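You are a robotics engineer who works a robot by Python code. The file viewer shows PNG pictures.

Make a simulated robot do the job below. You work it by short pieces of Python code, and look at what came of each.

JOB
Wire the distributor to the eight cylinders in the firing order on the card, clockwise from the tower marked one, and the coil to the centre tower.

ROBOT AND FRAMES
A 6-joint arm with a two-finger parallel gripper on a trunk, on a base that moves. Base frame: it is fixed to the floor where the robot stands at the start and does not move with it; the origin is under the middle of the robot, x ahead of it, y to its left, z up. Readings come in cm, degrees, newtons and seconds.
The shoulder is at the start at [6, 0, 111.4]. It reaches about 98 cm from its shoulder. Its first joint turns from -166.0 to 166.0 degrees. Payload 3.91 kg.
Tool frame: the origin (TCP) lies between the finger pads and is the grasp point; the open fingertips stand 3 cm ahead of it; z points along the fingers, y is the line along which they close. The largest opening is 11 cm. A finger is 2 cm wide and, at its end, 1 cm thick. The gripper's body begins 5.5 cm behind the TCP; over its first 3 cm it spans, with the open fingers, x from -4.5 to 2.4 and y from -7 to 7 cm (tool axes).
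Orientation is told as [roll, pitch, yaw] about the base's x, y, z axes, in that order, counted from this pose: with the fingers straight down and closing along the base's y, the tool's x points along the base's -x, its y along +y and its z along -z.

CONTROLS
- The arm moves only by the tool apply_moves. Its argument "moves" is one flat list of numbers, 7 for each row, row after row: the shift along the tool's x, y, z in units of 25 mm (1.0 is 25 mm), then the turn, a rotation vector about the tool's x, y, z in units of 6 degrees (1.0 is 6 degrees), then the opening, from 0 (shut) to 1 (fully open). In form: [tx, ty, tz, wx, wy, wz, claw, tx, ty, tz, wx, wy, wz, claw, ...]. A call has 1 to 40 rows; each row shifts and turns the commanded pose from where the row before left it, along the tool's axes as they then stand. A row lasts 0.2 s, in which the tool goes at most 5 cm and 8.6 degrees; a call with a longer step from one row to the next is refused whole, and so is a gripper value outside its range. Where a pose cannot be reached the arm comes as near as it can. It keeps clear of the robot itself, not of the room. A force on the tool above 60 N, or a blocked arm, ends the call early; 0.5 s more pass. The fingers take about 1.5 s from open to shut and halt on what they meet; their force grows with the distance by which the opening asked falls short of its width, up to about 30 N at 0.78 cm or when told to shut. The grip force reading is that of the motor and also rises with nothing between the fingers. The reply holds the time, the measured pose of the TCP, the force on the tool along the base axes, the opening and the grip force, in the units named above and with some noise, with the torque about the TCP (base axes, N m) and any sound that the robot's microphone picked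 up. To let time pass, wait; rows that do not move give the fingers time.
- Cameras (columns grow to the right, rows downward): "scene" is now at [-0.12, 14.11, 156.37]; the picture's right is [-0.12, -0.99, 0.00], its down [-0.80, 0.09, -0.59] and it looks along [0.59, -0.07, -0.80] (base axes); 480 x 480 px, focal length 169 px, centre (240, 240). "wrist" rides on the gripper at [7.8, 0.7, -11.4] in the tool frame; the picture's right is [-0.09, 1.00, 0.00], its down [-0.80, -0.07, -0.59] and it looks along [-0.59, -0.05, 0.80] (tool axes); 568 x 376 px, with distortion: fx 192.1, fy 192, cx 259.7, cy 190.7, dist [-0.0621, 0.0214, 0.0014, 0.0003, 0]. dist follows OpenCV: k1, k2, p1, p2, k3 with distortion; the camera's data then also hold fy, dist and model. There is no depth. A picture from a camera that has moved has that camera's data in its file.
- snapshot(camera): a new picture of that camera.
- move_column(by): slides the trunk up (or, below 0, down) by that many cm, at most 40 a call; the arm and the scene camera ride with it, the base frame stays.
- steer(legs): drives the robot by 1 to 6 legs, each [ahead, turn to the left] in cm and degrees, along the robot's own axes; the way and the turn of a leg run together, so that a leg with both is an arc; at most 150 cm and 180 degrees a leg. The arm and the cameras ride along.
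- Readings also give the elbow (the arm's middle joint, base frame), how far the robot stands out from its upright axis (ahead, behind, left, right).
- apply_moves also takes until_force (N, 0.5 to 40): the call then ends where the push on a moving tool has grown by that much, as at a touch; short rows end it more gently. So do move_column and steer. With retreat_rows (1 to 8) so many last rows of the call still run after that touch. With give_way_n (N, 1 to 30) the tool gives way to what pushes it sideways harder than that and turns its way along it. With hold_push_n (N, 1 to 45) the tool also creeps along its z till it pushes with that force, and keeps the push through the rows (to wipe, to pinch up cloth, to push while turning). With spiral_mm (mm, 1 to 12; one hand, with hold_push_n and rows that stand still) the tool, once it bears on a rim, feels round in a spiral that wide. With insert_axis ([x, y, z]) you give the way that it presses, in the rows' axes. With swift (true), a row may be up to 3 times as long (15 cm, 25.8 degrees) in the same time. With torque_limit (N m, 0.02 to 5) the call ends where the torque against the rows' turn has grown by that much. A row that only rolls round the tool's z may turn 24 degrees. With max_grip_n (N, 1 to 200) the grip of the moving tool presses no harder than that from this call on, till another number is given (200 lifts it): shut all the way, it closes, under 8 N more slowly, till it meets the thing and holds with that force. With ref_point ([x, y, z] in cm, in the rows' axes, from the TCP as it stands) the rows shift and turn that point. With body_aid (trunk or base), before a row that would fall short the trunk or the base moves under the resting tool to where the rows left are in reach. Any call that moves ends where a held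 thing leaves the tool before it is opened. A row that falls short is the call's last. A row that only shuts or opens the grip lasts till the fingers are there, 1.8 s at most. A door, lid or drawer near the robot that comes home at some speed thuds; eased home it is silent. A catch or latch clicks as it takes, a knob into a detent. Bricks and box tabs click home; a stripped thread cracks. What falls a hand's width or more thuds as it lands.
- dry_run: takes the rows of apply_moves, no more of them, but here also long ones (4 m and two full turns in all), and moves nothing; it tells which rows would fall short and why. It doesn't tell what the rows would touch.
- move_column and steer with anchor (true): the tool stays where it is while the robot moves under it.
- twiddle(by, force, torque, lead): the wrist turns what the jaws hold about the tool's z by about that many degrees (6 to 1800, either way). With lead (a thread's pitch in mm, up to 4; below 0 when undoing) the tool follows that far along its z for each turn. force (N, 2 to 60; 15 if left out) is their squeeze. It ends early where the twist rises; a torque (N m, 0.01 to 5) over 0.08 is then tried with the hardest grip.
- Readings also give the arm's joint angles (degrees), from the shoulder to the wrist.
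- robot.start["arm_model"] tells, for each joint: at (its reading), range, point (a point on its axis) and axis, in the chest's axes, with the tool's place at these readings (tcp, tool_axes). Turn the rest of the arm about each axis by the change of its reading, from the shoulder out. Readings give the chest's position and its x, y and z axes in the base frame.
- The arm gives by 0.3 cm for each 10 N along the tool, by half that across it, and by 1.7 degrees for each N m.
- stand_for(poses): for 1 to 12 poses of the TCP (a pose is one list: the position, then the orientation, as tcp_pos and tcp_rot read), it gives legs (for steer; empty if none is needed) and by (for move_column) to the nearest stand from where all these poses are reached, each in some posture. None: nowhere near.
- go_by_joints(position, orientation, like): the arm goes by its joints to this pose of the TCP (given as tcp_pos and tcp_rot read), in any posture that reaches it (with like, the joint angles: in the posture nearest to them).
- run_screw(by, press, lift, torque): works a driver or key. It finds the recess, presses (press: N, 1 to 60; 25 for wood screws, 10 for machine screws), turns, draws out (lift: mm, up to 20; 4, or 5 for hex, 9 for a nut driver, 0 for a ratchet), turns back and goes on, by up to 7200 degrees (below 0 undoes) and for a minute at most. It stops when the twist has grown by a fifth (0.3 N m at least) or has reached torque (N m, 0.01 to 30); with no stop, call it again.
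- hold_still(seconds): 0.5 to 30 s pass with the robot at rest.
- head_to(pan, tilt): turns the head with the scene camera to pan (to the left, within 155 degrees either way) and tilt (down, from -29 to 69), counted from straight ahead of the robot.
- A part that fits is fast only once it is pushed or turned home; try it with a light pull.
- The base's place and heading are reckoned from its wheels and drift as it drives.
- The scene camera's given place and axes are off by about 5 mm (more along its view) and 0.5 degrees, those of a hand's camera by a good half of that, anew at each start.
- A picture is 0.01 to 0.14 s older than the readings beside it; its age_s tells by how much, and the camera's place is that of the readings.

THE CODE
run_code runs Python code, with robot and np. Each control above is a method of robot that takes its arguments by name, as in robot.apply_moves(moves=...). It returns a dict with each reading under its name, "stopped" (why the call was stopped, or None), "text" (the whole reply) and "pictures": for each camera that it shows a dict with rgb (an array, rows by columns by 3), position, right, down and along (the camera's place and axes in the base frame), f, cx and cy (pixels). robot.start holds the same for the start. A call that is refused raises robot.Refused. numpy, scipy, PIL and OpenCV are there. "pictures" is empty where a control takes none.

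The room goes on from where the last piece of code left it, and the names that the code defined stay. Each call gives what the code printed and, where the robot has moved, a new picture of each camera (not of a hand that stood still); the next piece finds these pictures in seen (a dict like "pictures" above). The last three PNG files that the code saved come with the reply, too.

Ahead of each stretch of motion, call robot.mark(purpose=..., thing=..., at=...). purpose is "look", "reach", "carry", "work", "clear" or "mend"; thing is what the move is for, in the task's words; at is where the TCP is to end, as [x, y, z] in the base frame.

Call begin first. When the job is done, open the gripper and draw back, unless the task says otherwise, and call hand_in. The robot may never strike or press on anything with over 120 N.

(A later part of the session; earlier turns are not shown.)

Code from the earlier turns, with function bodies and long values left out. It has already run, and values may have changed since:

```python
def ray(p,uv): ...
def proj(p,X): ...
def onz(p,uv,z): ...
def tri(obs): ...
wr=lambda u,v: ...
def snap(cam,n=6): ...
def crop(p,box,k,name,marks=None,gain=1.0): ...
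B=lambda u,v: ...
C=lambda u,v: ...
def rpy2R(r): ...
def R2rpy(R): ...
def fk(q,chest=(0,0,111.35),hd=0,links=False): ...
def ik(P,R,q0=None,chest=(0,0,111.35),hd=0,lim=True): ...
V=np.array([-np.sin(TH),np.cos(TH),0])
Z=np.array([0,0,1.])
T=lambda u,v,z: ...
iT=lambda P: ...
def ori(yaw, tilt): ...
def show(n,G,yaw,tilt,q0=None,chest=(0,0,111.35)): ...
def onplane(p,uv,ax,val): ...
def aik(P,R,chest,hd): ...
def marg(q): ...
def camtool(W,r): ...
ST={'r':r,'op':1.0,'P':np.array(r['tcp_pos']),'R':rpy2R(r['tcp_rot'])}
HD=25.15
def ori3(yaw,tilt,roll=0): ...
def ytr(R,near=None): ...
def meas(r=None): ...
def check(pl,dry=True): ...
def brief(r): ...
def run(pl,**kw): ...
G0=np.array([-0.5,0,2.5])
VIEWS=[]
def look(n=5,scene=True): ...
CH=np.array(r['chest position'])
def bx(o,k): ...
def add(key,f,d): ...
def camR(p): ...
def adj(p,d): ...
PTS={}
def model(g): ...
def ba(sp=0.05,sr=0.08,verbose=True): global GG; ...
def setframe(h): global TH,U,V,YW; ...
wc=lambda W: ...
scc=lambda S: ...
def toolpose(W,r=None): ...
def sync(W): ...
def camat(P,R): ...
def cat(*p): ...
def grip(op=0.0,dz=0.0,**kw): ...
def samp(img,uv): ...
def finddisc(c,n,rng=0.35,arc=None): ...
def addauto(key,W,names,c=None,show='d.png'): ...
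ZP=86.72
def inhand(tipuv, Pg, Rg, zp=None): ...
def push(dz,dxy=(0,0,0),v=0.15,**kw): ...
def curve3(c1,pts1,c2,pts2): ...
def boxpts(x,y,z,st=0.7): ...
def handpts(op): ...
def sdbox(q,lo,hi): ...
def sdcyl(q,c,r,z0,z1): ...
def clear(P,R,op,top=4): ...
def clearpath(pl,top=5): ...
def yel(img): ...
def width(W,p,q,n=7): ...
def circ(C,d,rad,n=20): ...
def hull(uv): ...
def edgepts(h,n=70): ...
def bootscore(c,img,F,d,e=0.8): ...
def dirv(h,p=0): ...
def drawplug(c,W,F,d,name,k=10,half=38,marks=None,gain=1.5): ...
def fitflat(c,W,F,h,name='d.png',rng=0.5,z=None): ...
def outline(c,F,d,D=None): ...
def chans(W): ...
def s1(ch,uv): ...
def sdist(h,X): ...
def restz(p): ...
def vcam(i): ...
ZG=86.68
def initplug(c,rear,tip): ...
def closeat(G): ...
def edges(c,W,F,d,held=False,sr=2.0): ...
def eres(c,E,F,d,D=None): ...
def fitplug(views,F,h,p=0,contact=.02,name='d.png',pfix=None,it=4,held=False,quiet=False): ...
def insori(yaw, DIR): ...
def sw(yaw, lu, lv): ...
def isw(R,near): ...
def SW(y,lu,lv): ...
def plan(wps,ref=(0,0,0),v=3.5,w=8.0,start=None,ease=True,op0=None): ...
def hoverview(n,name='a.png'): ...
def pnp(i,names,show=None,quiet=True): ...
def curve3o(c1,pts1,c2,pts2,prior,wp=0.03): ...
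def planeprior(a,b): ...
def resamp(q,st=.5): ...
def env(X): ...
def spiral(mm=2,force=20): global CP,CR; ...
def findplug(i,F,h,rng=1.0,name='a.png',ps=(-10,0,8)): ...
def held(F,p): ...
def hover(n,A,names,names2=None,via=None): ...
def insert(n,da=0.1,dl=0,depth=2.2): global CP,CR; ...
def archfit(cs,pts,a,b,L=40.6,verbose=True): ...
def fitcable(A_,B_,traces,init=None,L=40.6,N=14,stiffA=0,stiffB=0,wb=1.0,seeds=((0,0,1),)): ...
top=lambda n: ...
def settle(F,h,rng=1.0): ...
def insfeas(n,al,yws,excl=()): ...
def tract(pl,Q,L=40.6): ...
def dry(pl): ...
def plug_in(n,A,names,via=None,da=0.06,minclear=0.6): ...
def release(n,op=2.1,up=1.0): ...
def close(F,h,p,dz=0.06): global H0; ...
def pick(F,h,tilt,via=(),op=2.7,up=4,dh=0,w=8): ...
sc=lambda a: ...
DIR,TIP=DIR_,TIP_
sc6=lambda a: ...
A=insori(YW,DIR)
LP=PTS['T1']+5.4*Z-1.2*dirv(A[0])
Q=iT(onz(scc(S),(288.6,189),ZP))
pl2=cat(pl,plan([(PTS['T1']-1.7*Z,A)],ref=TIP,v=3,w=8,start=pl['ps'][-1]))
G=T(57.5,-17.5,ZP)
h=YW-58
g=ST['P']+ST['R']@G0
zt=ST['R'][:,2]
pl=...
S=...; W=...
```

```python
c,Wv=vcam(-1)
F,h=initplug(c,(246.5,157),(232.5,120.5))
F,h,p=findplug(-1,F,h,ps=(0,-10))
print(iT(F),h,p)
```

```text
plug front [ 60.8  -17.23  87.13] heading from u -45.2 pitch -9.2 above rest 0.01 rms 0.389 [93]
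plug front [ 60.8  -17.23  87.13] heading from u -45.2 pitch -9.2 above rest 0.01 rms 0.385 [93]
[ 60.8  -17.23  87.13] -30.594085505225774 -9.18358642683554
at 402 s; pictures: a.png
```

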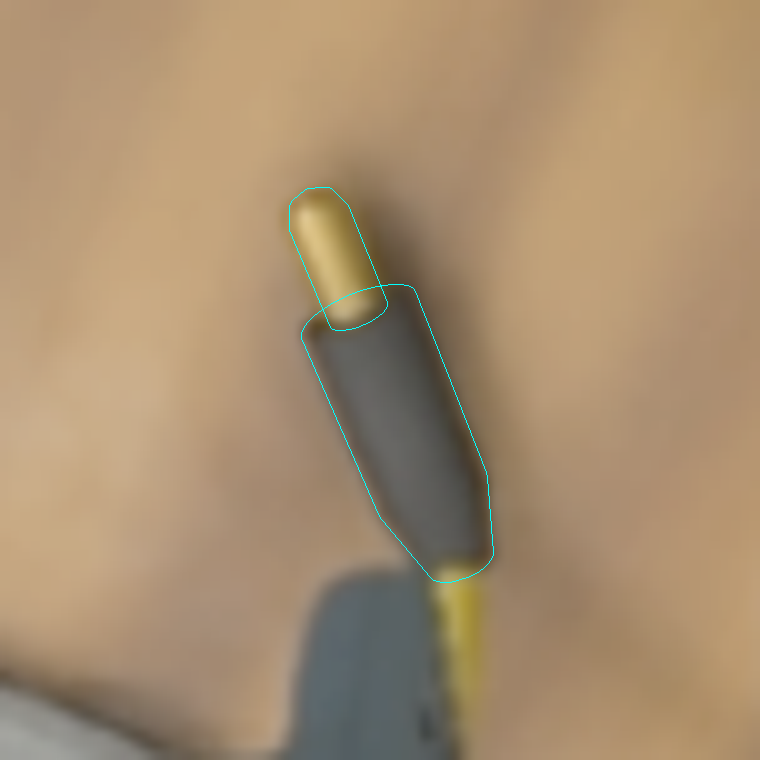

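```python
from PIL import Image
G=F-1.92*dirv(h);G[2]=ZG+.2;y=h+180
for tl in (-18,-22,-26,-30,-35,-40):
    R=ori3(y,tl);print(tl,clear(G-R@G0,R,2.6),aik(G-R@G0,R,CH,HD))
print(ST['yaw'],y,G0,TIP,DIR)
Image.fromarray(W['rgb']).resize((1136,752),Image.LANCZOS).save('a.png')
crop(S,(100,90,380,300),4,'b.png')
```

```text
-18 [(0.35, 'tip', 'table'), (1.25, 'body', 'bankR'), (3.01, 'finger', 'table'), (3.19, 'finger', 'plate')] [  -6.07   11.51  115.24  -21.98   46.69 -103.92]
-22 [(0.32, 'tip', 'table'), (0.8, 'body', 'bankR'), (2.6, 'wrist', 'a6'), (2.92, 'finger', 'table')] [ -7.86  11.03 116.83 -28.05  45.53 -97.69]
-26 [(0.3, 'tip', 'table'), (0.32, 'body', 'bankR'), (2.02, 'wrist', 'a6'), (2.82, 'finger', 'table')] [ -9.66  10.73 118.37 -34.39  44.89 -91.12]
-30 [(-0.19, 'body', 'bankR'), (0.28, 'tip', 'table'), (1.42, 'wrist', 'a5'), (1.72, 'wrist', 'a6')] [-11.45  10.62 119.87 -40.86  44.79 -84.35]
-35 [(-0.86, 'body', 'bankR'), (-0.17, 'wrist', 'a5'), (0.27, 'tip', 'table'), (1.43, 'wrist', 'a6')] [-13.66  10.76 121.65 -48.88  45.46 -75.87]
-40 [(-1.56, 'body', 'bankR'), (0.08, 'wrist', 'a5'), (0.25, 'tip', 'table'), (1.15, 'wrist', 'a6')] [-15.8   11.21 123.33 -56.52  46.97 -67.64]
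136.6 149.40591449477424 [-0.5  0.   2.5] [2.81 0.01 4.  ] [0.93 0.   0.38]
at 402 s; pictures: a.png, b.png
```

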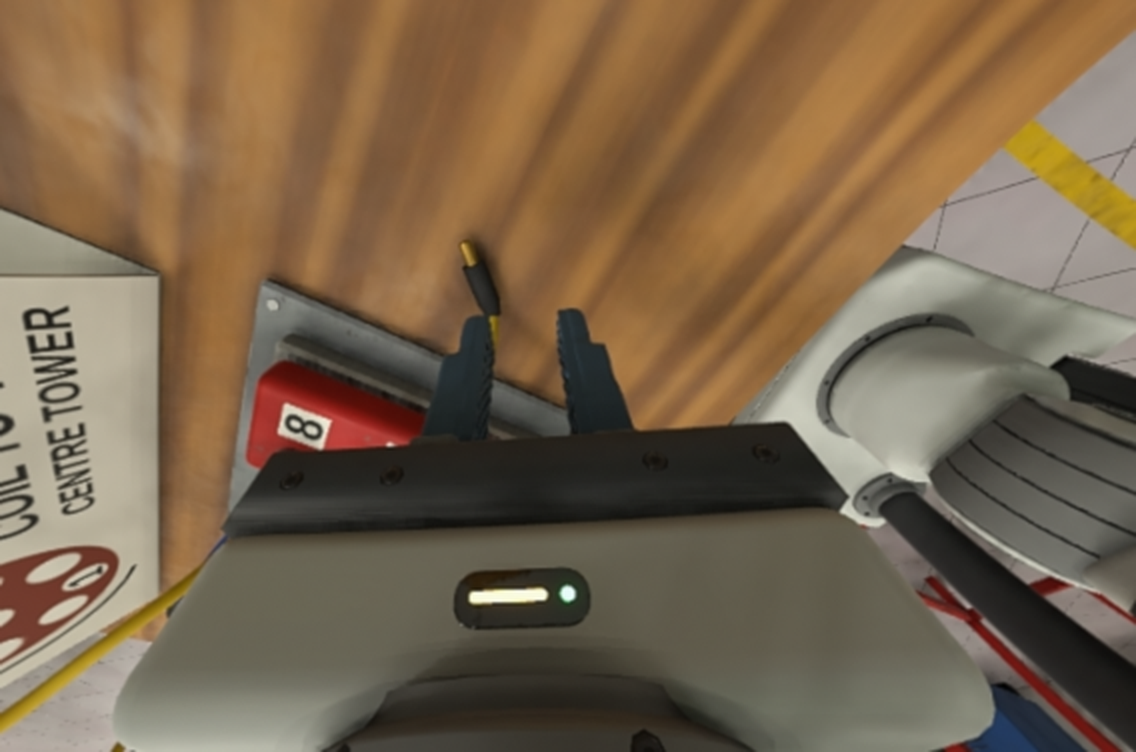

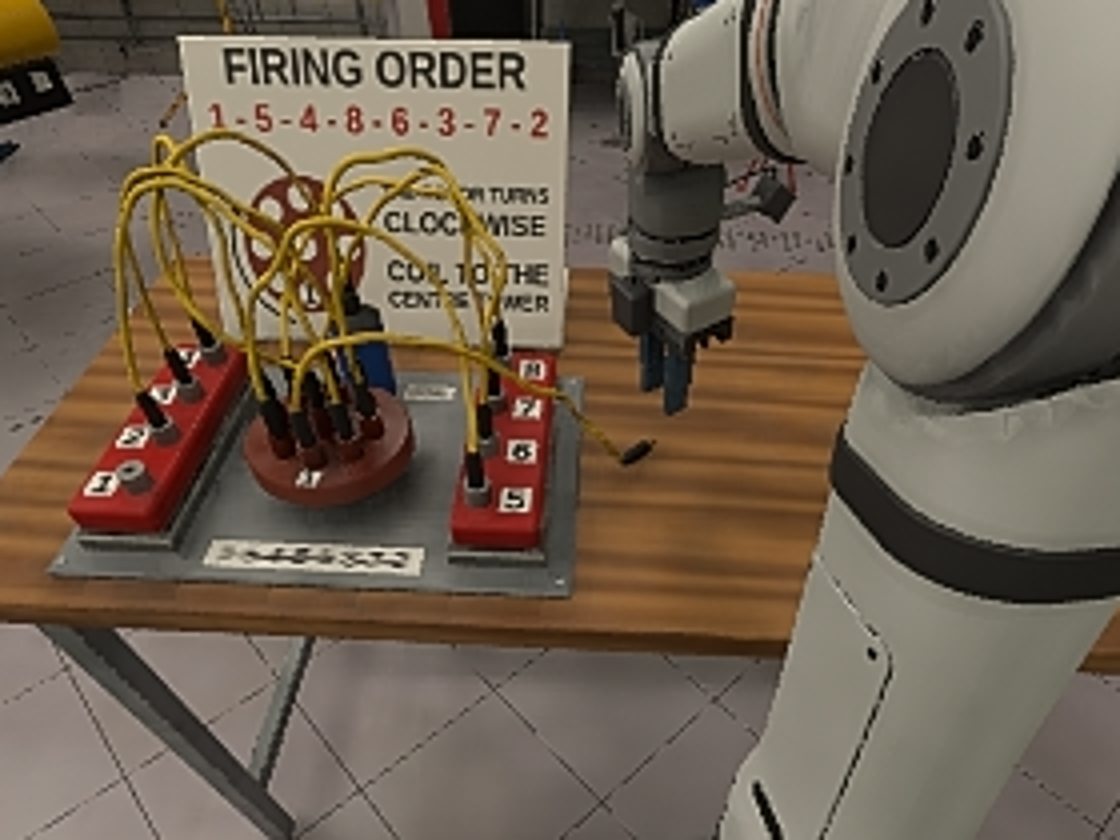

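```python
G=F-1.92*dirv(h);G[2]=ZG+.2;y=h+180
pl=plan([(G+[0,0,4],(y,-14),2.6),(G,(y,-22),2.6)],ref=G0);check(pl,False);clearpath(pl)
if dry(pl):
    robot.mark(purpose='reach',thing='free plug of the lead from the tower marked one',at=pl['ps'][-1][0].tolist())
    r=run(pl)
    F,h,p=settle(F,h)
```

```text
5 rows; q min [  -8.    7.  105.  -28.   46. -115.] max [ -0.  11. 117.  -6.  65. -98.] maxstep [3. 1. 5. 7. 8. 8.]
clear [(0.32, 'tip', 'table', 4), (0.8, 'body', 'bankR', 4), (2.6, 'wrist', 'a6', 4), (2.92, 'finger', 'table', 4), (3.05, 'finger', 'plate', 4)]
every row is in reach
t 402.9 tcp [60.98 -0.14 89.32] uvz [ 58.98 -15.51  89.32] ytr [149.6 -21.7  -0.3] F [-0.1, -0.2, -0.3] Tq [-0.02, 0.01, -0.03] op 2.63 grip 0.1 stop None
   ["joints allow a turn about the tool's z of: [270.0, -70.0]", 'stops so far: 1, the hardest at 69 N']
   err [-0.14 -0.02 -0.07] [0.39 0.12 0.21] q [-7.8, 10.6, 0.0, 117.4, -27.7, 45.1, -97.9]
view 123
plug front [ 60.76 -17.12  86.71] heading from u -43.1 pitch 3.1 above rest -0.01 rms 0.403 [93]
G0 [ 59.27 -15.76  86.87] wanted [ 59.35 -15.81  86.71]
at 403 s; pictures: scene, wrist, a.png
```

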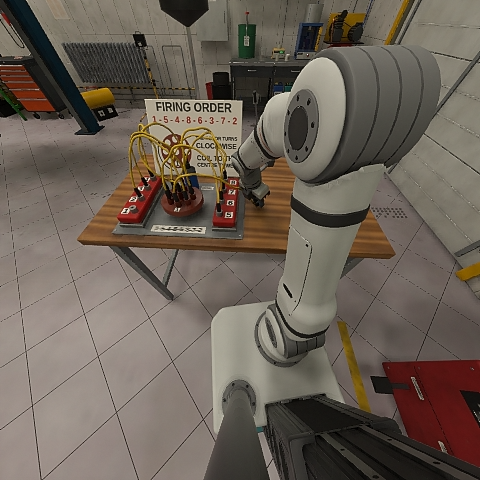

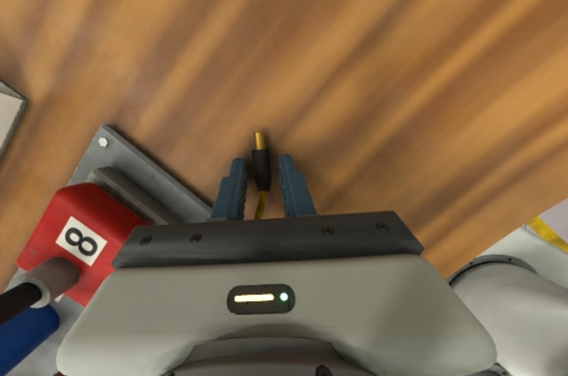

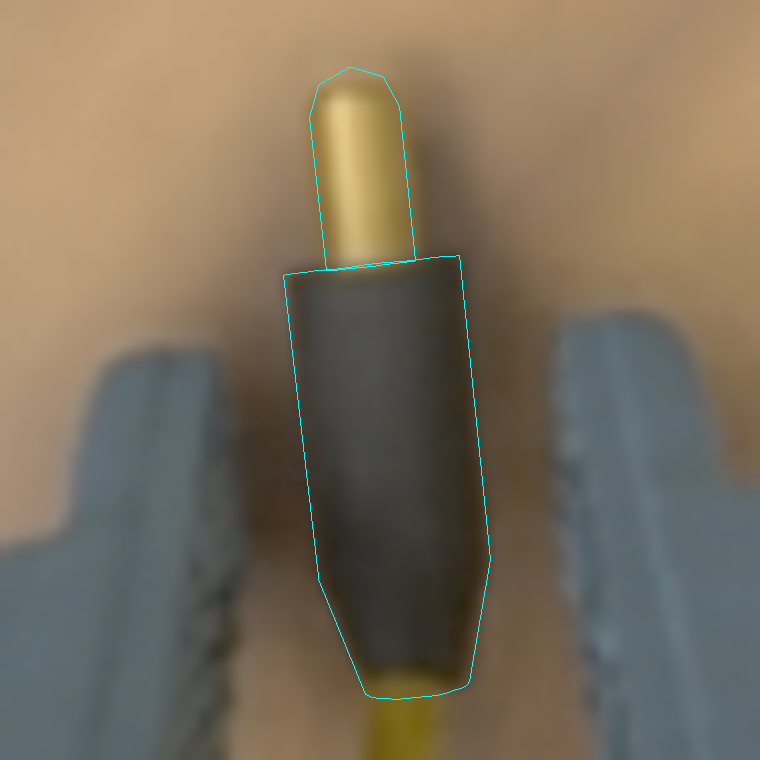

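```python
print(close(F-0.08*dirv(h),h,0));print(TIP,DIR,insori(YW-20,DIR))
```

```text
t 403.6 tcp [61.06 -0.25 89.17] uvz [ 59.03 -15.63  89.17] ytr [149.6 -21.7  -0.3] F [-0.6, -0.3, 0.4] Tq [-0.03, -0.03, 0.0] op 1.35 grip 29.8 stop None
   ["joints allow a turn about the tool's z of: [270.0, -70.0]", 'stops so far: 1, the hardest at 69 N']
   err [ 0.11 -0.18 -0.08] [0.03 0.01 0.02] q [-7.6, 10.8, 0.0, 117.4, -27.7, 44.9, -98.1]
view 124
held shift [ 0.13 -0.  ] FC [ 1.26 -0.    3.18] DIR [0.93 0.   0.37] alpha 68.3 face beyond finger corner 0.34 axis over low corner 0.58
True
[2.71 0.01 3.75] [0.93 0.   0.37] (-5.4, np.float64(68.29930628522597), np.float64(3.3925399030727013e-13))
at 404 s; pictures: scene, wrist, a.png
```

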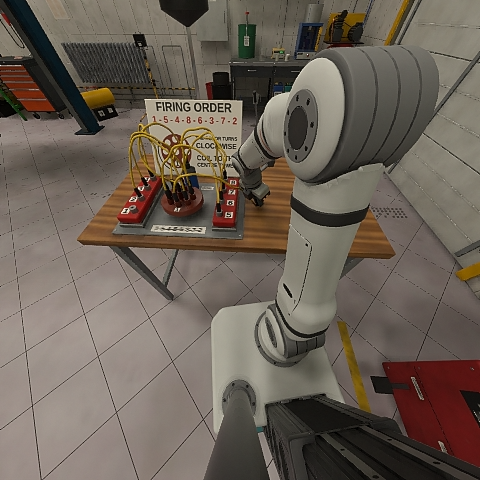

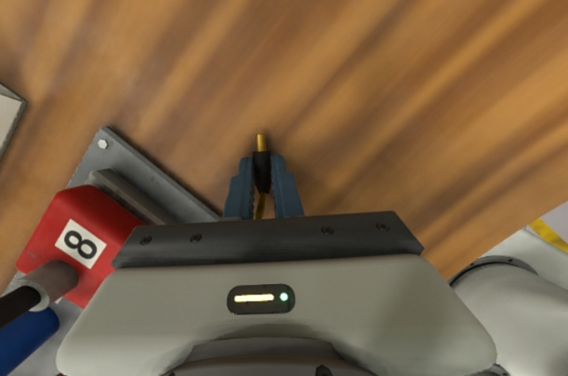

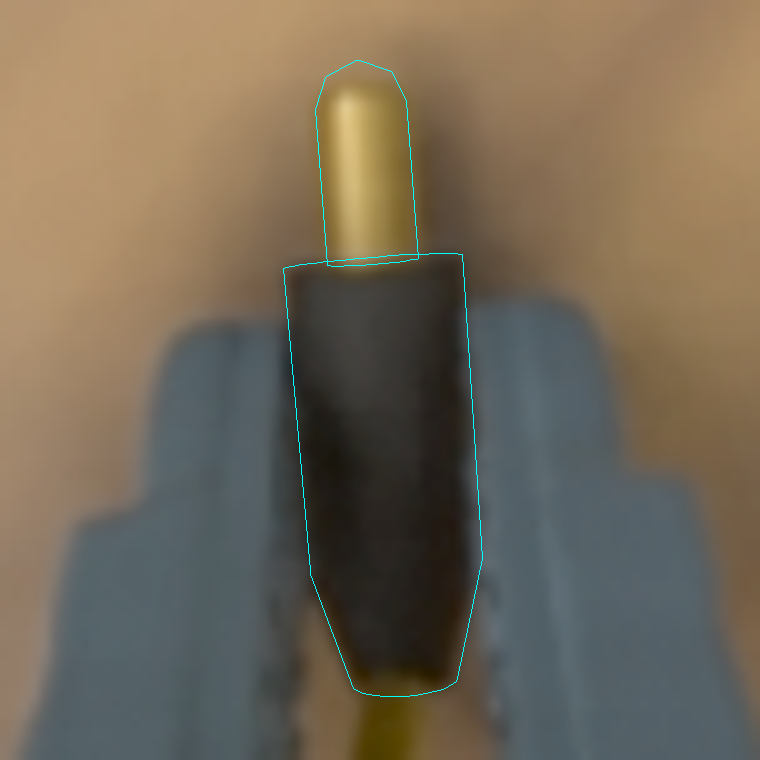

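```python
insfeas('c1',68.3,[YW-50,YW-40,YW-30,YW-20,YW-10,YW,YW+10,YW+20])
print({k:iT(v) for k,v in PTS.items()})
```

```text
c1 al 68.3 yaw -35.4 [(2.23, 'tip', 'bankL'), (3.27, 'finger', 'bankL'), (4.37, 'tip', 'c2'), (4.38, 'tip', 'plug c2')] [-65.  46.  67. -61. 100. 119.]
c1 al 68.3 yaw -25.4 [(2.23, 'tip', 'bankL'), (3.27, 'finger', 'bankL'), (4.55, 'cam', 'table'), (4.6, 'tip', 'c2')] [-66.  40.  77. -65.  90. 120.]
c1 al 68.3 yaw -15.4 [(2.23, 'tip', 'bankL'), (3.27, 'finger', 'bankL'), (4.55, 'cam', 'table'), (4.87, 'tip', 'c2')] [-67.  35.  86. -70.  81. 121.]
c1 al 68.3 yaw -5.4 [(2.23, 'tip', 'bankL'), (3.27, 'finger', 'bankL'), (4.55, 'cam', 'table'), (5.06, 'tip', 'c2')] [-66.  30.  95. -76.  72. 122.]
c1 al 68.3 yaw 4.6 [(2.23, 'tip', 'bankL'), (3.27, 'finger', 'bankL'), (4.55, 'cam', 'table'), (5.06, 'tip', 'c2')] [-66.  26. 102. -83.  63. 123.]
c1 al 68.3 yaw 14.6 [(2.23, 'tip', 'bankL'), (3.27, 'finger', 'bankL'), (4.55, 'cam', 'table'), (4.89, 'tip', 'c2')] [-64.  22. 109. -92.  53. 126.]
c1 al 68.3 yaw 24.6 [(2.23, 'tip', 'bankL'), (3.27, 'finger', 'bankL'), (4.55, 'cam', 'table'), (4.62, 'tip', 'c2')] [ -61.   18.  115. -103.   44.  130.]
c1 al 68.3 yaw 34.6 [(2.23, 'tip', 'bankL'), (3.27, 'finger', 'bankL'), (4.38, 'tip', 'c2'), (4.4, 'tip', 'plug c2')] [ -57.   16.  119. -119.   36.  138.]
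{'TC': array([54.59, 13.53, 95.78]), 'T1': array([50.19, 13.53, 94.98]), 'T2': array([51.47, 16.64, 94.98]), 'T3': array([54.58, 17.93, 94.98]), 'T4': array([57.69, 16.64, 94.98]), 'T5': array([58.98, 13.53, 94.98]), 'T6': array([57.7 , 10.42, 94.98]), 'T7': array([54.59,  9.13, 94.98]), 'T8': array([51.48, 10.42, 94.98]), 'c1': array([47.  , 28.82, 94.  ]), 'c5': array([46.99, -1.76, 94.  ]), 'c2': array([53.39, 28.82, 94.  ]), 'c6': array([53.37, -1.76, 94.  ]), 'c3': array([59.77, 28.81, 94.  ]), 'c7': array([59.76, -1.77, 94.  ]), 'c4': array([66.16, 28.81, 94.  ]), 'c8': array([66.14, -1.77, 94.  ]), 'bR': array([41.79, -9.23, 87.34]), 'coil': array([68.3 , 13.52, 98.97])}
at 404 s; pictures: none, as the robot has not moved
```

```python
A=insori(YW-20,DIR)
g=ST['P']+ST['R']@G0;print(iT(g))
Rl=ori3(A[0],58);LP=PTS['c1']+6.0*Z-1.6*dirv(A[0])
wps=[(g+[0,0,5.5]-1.0*V,(147,-18)),(T(48,-14,103),(105,-8)),(T(41,3,109),(60,8)),(T(39,19,109),(16,30)),(T(41.5,28.3,104.5),(-3,47)),(LP,(A[0],58))]
pl=plan(wps,ref=G0,v=4,w=8);check(pl,False);clearpath(pl,8);print(dry(pl))
for (P,R) in pl['ps']: print(iT(P+R@G0).round(1),np.round(ytr(R,60),0),aik(P,R,CH,HD).round(0),clear(P,R,1.35,2))
c=camat(*pl['ps'][-1]);print({n:proj(c,PTS[n]).round(0) for n in ('c1','c2','T1')},proj(c,pl['ps'][-1][0]+pl['ps'][-1][1]@TIP))
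```

```text
[ 59.39 -15.89  86.7 ]
26 rows; q min [ -67.  -10.   75.  -58.   48. -106.] max [ -5.  34. 115.   1.  86. 110.] maxstep [ 5.  7.  6.  7.  8. 13.]
clear [(2.04, 'tip', 'table', 0), (2.7, 'body', 'bankR', 0), (3.66, 'wrist', 'a6', 0), (4.04, 'body', 'a6', 2), (4.42, 'body', 'plug c7', 0), (4.59, 'tip', 'plate', 0), (4.62, 'tip', 'c1', 25), (4.64, 'body', 'c7', 0)]
every row is in reach
True
[ 59.5 -16.3  88.6] [149. -21.  -0.] [  -7.   10.  115.  -25.   48. -102.] [(2.04, 'tip', 'table'), (2.7, 'body', 'bankR')]
[ 59.4 -16.9  92.4] [147. -18.   0.] [  -5.    8.  110.  -19.   55. -106.] [(4.59, 'body', 'a6'), (5.39, 'wrist', 'a6')]
[ 58.1 -16.6  95.8] [140. -15.   0.] [  -5.    6.  107.  -15.   63. -104.] [(4.04, 'body', 'a6'), (6.27, 'wrist', 'a6')]
[ 56.  -16.1  97.9] [133. -12.   0.] [ -5.   4. 106. -13.  69. -98.] [(4.16, 'body', 'a6'), (6.82, 'wrist', 'a6')]
[ 53.7 -15.5  99.5] [125. -11.   1.] [ -6.   2. 106. -11.  73. -90.] [(4.49, 'body', 'a6'), (7.83, 'wrist', 'a6')]
[ 51.4 -14.9 100.9] [117. -10.   1.] [ -7.  -1. 106. -10.  77. -83.] [(4.91, 'body', 'a6'), (7.91, 'body', 'a5')]
[ 49.2 -14.3 102.2] [109.  -9.   0.] [ -8.  -4. 107.  -8.  80. -74.] [(5.74, 'body', 'a6'), (7.69, 'body', 'a5')]
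[ 47.2 -13.6 103.6] [102.  -7.  -0.] [ -9.  -6. 107.  -7.  82. -66.] [(7.1, 'body', 'a6'), (8.05, 'body', 'a5')]
[ 45.6 -11.9 104.9] [94. -5. -1.] [-12.  -9. 107.  -5.  83. -57.] [(8.04, 'body', 'a5'), (8.04, 'body', 'a6')]
[ 44.3  -9.2 106.2] [87. -2. -2.] [-15. -10. 106.  -2.  83. -47.] [(7.65, 'body', 'a5'), (7.93, 'tip', 'a5')]
[ 43.2  -6.  107.3] [80.  2. -2.] [-19. -10. 105.  -0.  83. -35.] [(6.36, 'tip', 'a5'), (7.24, 'finger', 'a5')]
[ 42.3  -2.6 108.3] [73.  5. -1.] [-24. -10. 104.   1.  82. -23.] [(5.95, 'tip', 'a5'), (6.84, 'finger', 'a5')]
[ 41.5   0.9 108.9] [65.  7. -0.] [-29.  -9. 102.   1.  80. -11.] [(6.89, 'body', 'a5'), (7.0, 'tip', 'a5')]
[ 40.8   3.9 109. ] [58.  8. -0.] [-34.  -8. 101.  -0.  79.   2.] [(6.94, 'body', 'a5'), (8.52, 'finger', 'a5')]
[ 40.1   6.6 109. ] [50. 10. -1.] [-40.  -7. 100.  -3.  77.  15.] [(7.69, 'body', 'a5'), (9.96, 'finger', 'a5')]
[ 39.5   9.1 109. ] [43. 13. -2.] [-45.  -5.  99.  -8.  75.  28.] [(8.98, 'body', 'a5'), (11.44, 'finger', 'a5')]
[ 38.9  11.5 109. ] [36. 17. -2.] [-50.  -4.  98. -13.  74.  41.] [(10.5, 'body', 'a5'), (12.13, 'tip', 'a5')]
[ 38.6  13.9 109. ] [29. 21. -2.] [-54.  -1.  96. -18.  74.  54.] [(12.11, 'body', 'a5'), (12.23, 'tip', 'a5')]
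[ 38.6  16.4 109. ] [22. 26. -1.] [-58.   1.  94. -24.  74.  65.] [(12.32, 'tip', 'a5'), (12.88, 'tip', 'lead T1')]
[ 39.  19. 109.] [16. 30.  0.] [-61.   5.  91. -29.  75.  76.] [(12.33, 'tip', 'a5'), (12.65, 'tip', 'ac')]
[ 39.8  22.  108.4] [ 9. 34.  1.] [-63.  11.  86. -34.  77.  86.] [(11.84, 'tip', 'ac'), (12.46, 'tip', 'a5')]
[ 40.6  24.9 107.1] [ 3. 39.  1.] [-65.  18.  81. -39.  81.  94.] [(11.46, 'tip', 'ac'), (13.04, 'tip', 'a5')]
[ 41.3  27.6 105.2] [-2. 45.  0.] [-67.  25.  76. -45.  85. 100.] [(10.97, 'tip', 'c1'), (11.81, 'tip', 'ac')]
[ 42.8  29.1 102.7] [-4. 52.  0.] [-67.  30.  75. -51.  86. 106.] [(8.04, 'tip', 'c1'), (9.28, 'tip', 'bankL')]
[ 44.6  29.3 100.9] [-5. 56.  0.] [-67.  32.  76. -56.  86. 109.] [(5.7, 'tip', 'c1'), (7.43, 'tip', 'bankL')]
[ 45.5  29.4 100. ] [-5. 58.  0.] [-66.  34.  76. -58.  85. 110.] [(4.62, 'tip', 'c1'), (6.51, 'tip', 'bankL')]
{'c1': array([259., 109.]), 'c2': array([279., 124.]), 'T1': array([167., 146.])} [259.96 131.62]
at 404 s; pictures: scene, wrist
```

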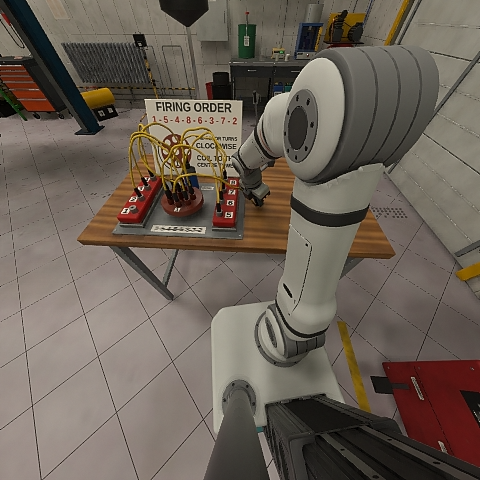

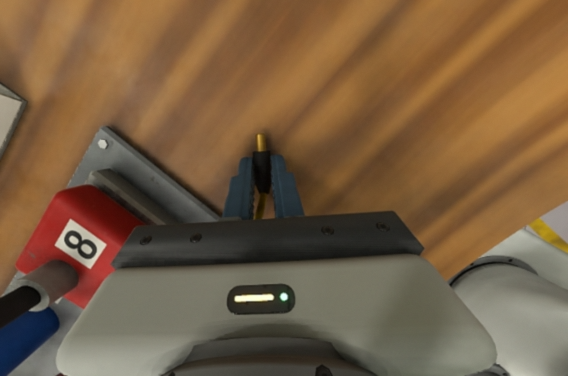

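```python
S1=snap('scene',8)
crop(S1,(165,135,270,225),10,'a.png',gain=1.3)
crop(VIEWS[122]['S'],(165,135,270,225),10,'b.png',gain=1.3)
```

```text
at 404 s; pictures: a.png, b.png
```

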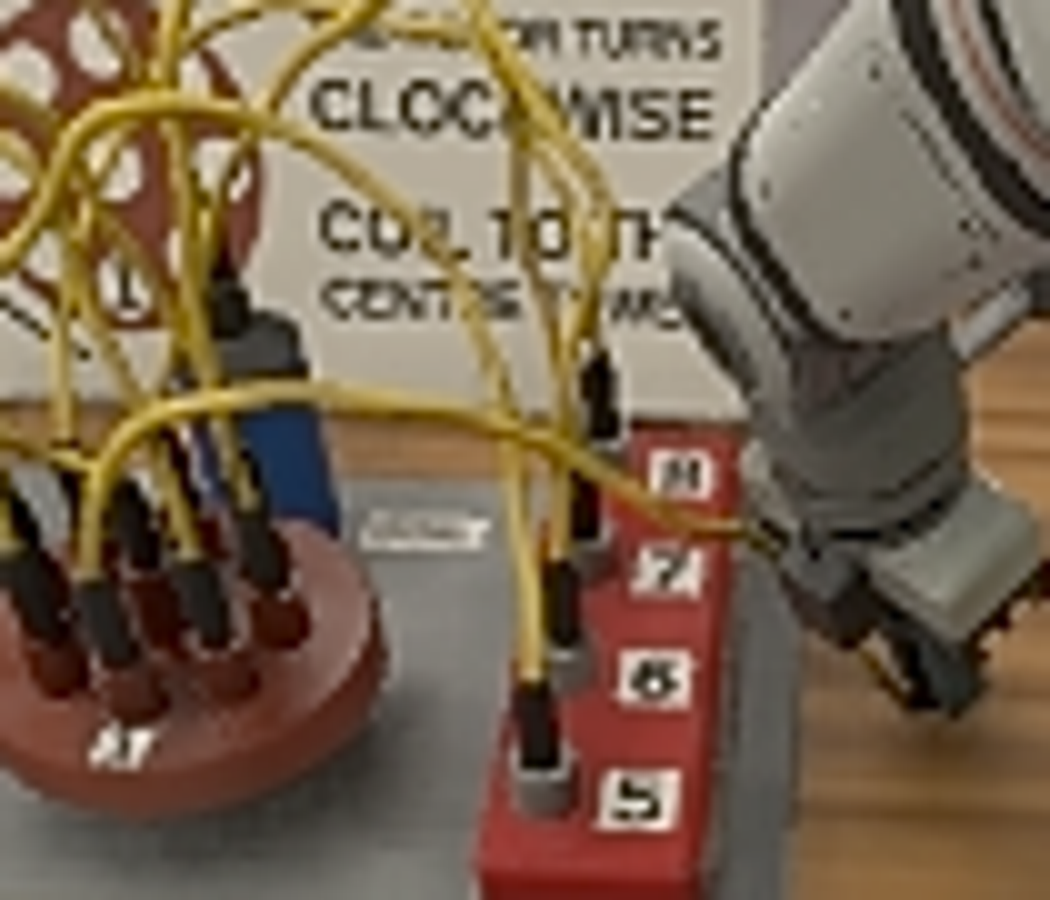

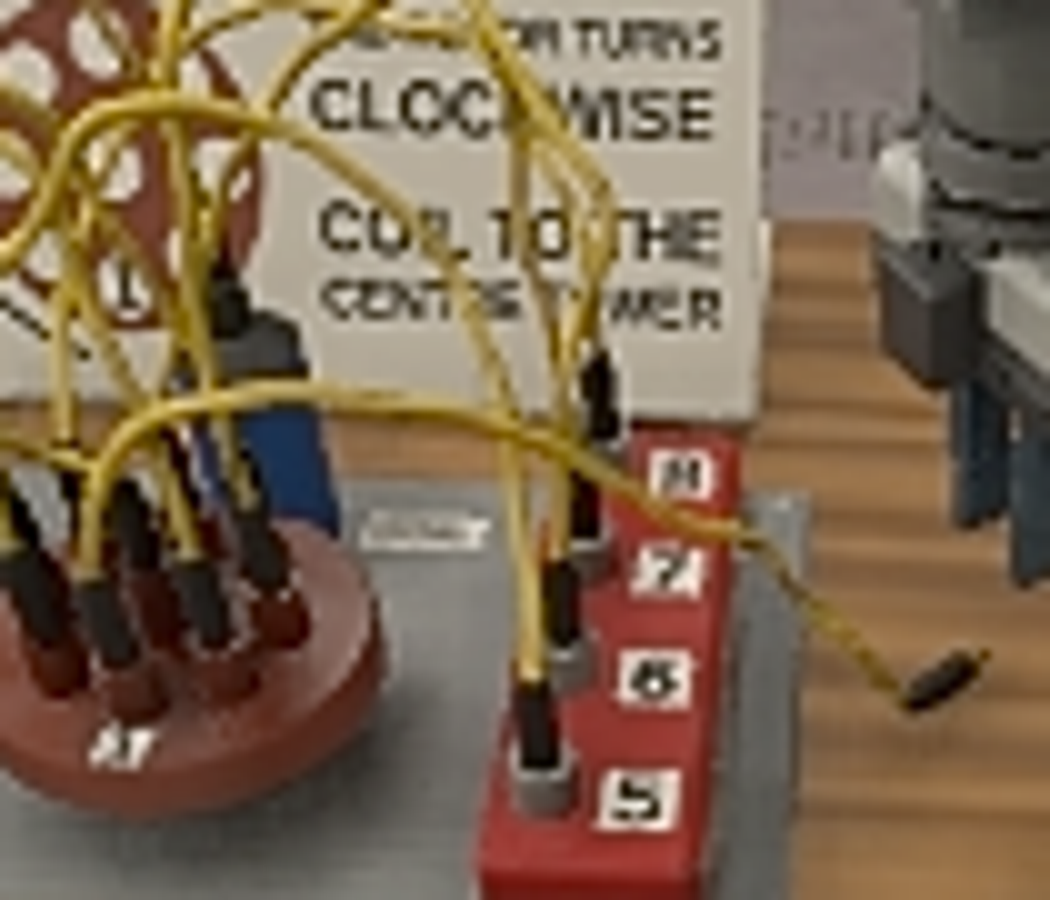

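```python
robot.mark(purpose='carry',thing='plug of the lead from the tower marked one to cylinder 1',at=(PTS['c1']+0.55*Z-ori3(*A)@TIP).tolist())
r=run(pl)
W,S=look();sync(W)
crop(S,(90,100,250,250),6,'a.png')
crop(W,(200,70,330,220),7,'b.png',gain=1.4,marks=proj(camat(ST['P'],ST['R']),[PTS['c1'],ST['P']+ST['R']@TIP]))
```

```text
t 409.3 tcp [ 34.35  40.27 101.06] uvz [ 43.39  30.31 101.06] ytr [-5.3 58.2  0.1] F [-0.3, -0.9, -1.0] Tq [-0.04, 0.04, 0.02] op 1.35 grip 30.2 stop None
   ["joints allow a turn about the tool's z of: [60.0, -280.0]", 'stops so far: 1, the hardest at 69 N']
   err [0.1  0.16 0.16] [ 0.03 -0.2   0.08] q [-66.4, 33.8, 0.0, 76.0, -57.9, 85.3, 110.4]
view 125
at 409 s; pictures: scene, wrist, a.png, b.png
```

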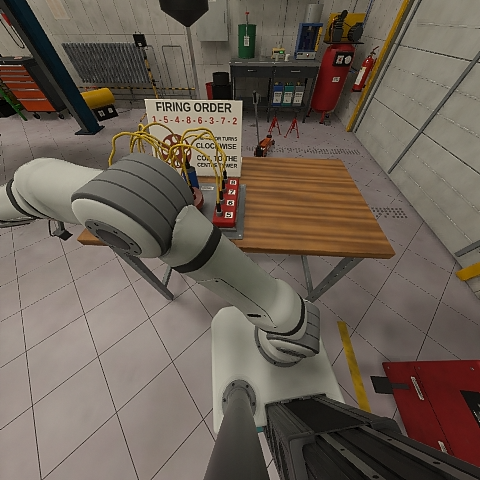

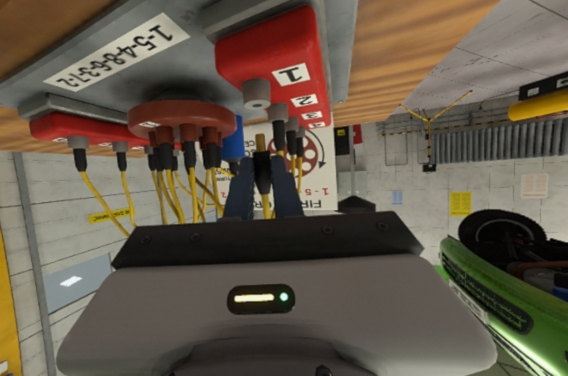

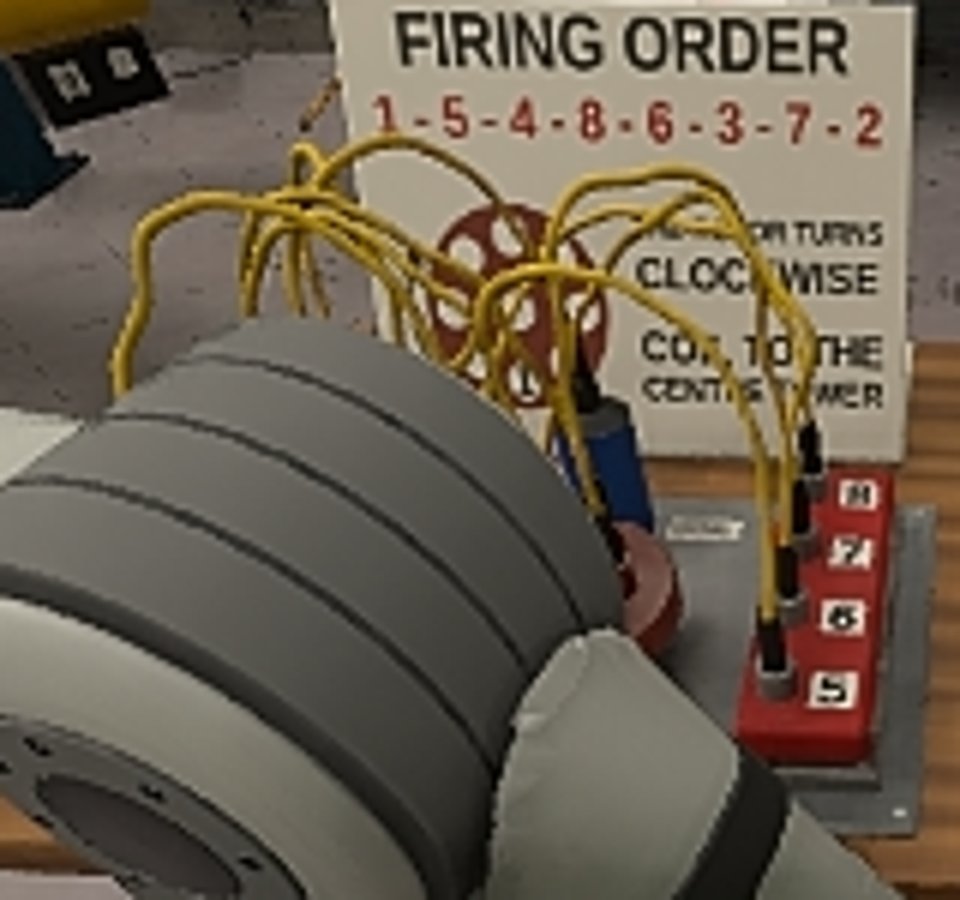

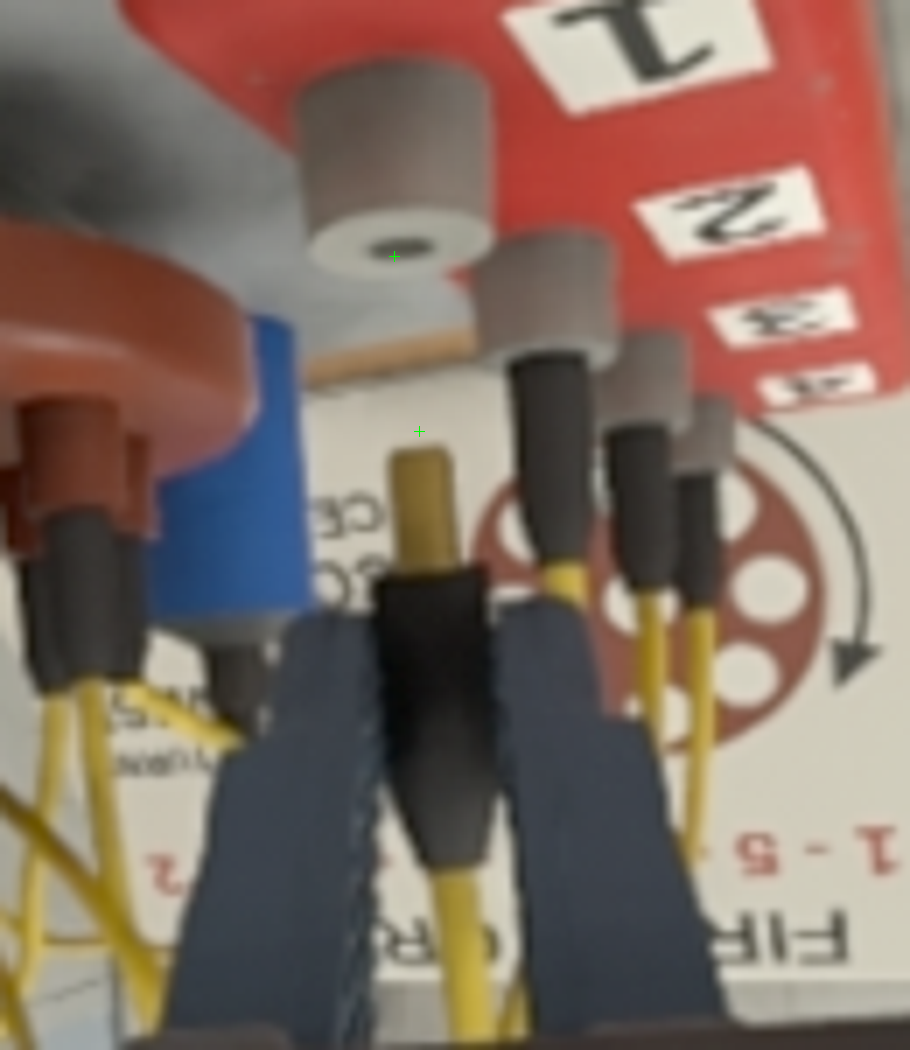

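```python
P_,R_=pnp(-1,['c1']);print(iT(P_),iT(ST['P']))
P0_,R0_=ST['P'].copy(),ST['R'].copy()
ST['P'],ST['R']=P_,R_;hoverview('c1','a.png');ST['P'],ST['R']=P0_,R0_
```

```text
pnp shift uvz [-0.01 -0.09  0.07] [-0.02 -0.01 -0.01] {'c1': 0.0}
[ 43.42  30.25 101.11] [ 43.43  30.33 101.03]
tip - socket [-1.92  0.83  2.83]
at 409 s; pictures: a.png
```

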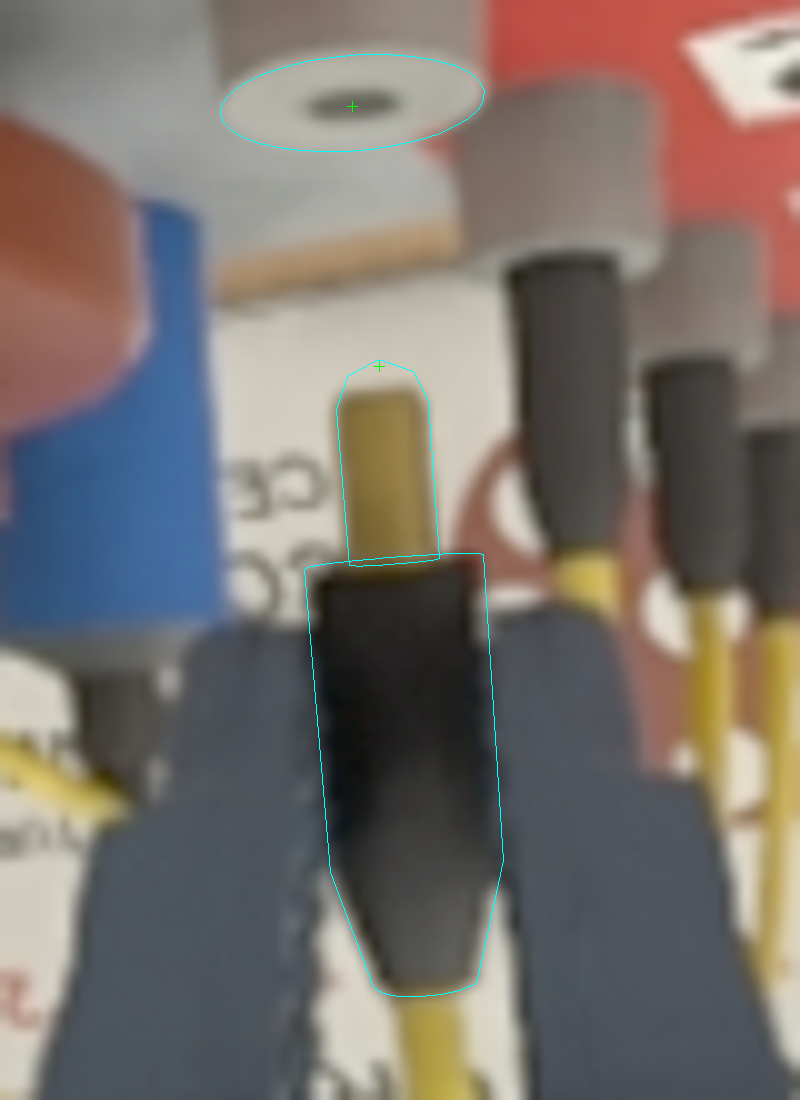

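```python
ok=plug_in('c1',A,['c1'],da=0.12);print(ok)
```

```text
pnp shift uvz [-0.01 -0.09  0.07] [-0.02 -0.01 -0.01] {'c1': 0.0}
4 rows; q min [-66.  34.  77. -68.  85. 112.] max [-66.  36.  81. -60.  86. 118.] maxstep [0. 1. 2. 4. 0. 3.]
clear [(2.45, 'tip', 'c1', 3), (3.8, 'finger', 'c1', 3), (4.45, 'tip', 'bankL', 3), (4.69, 'tip', 'plug c2', 3), (5.05, 'tip', 'a2', 3)]
t 410.5 tcp [35.85 39.96 98.23] uvz [44.77 29.63 98.23] ytr [-5.4 68.3 -0.2] F [0.1, 0.4, -0.7] Tq [0.01, 0.0, -0.02] op 1.35 grip 29.8 stop None
   ["joints allow a turn about the tool's z of: [50.0, -290.0]", 'stops so far: 1, the hardest at 69 N']
   err [-0.01  0.01 -0.22] [-0.22  0.02  0.04] q [-66.5, 36.3, 0.0, 81.2, -67.5, 86.0, 117.8]
view 126
tip - socket [ 0.11 -0.04  0.55]
read [ 0.16 -0.11  0.4 ]
t 412.0 tcp [35.5  40.09 96.78] uvz [44.46 29.85 96.78] ytr [-5.  68.4  0.1] F [-2.3, 4.9, 5.9] Tq [0.15, -0.05, 0.13] op 1.35 grip 30.2 stop None
   ["joints allow a turn about the tool's z of: [50.0, -290.0]", 'stops so far: 1, the hardest at 69 N']
   err [-0.36  0.14 -0.12] [ 0.1  -0.11  0.38] q [-66.7, 37.1, 0.0, 82.2, -68.0, 85.3, 119.9]
tip [-0.19  0.2  -1.12]
t 413.6 tcp [35.52 40.02 96.02] uvz [44.46 29.77 96.02] ytr [-5.  69.3  0.5] F [-2.1, 6.3, 27.8] Tq [-0.03, -0.43, 0.14] op 1.35 grip 30.0 stop None
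   ["joints allow a turn about the tool's z of: [50.0, -290.0]", 'heard: snap', 'stops so far: 1, the hardest at 69 N']
   err [-0.34  0.07  0.82] [ 0.4  -1.05  0.41] q [-66.8, 38.0, 0.0, 82.7, -68.8, 85.2, 121.4]
tip [-0.12  0.14 -1.84]
SNAP
view 127
tip - socket [-0.07  0.06 -1.69]
True
at 414 s; pictures: scene, wrist, a.png, b.png, c.png
```

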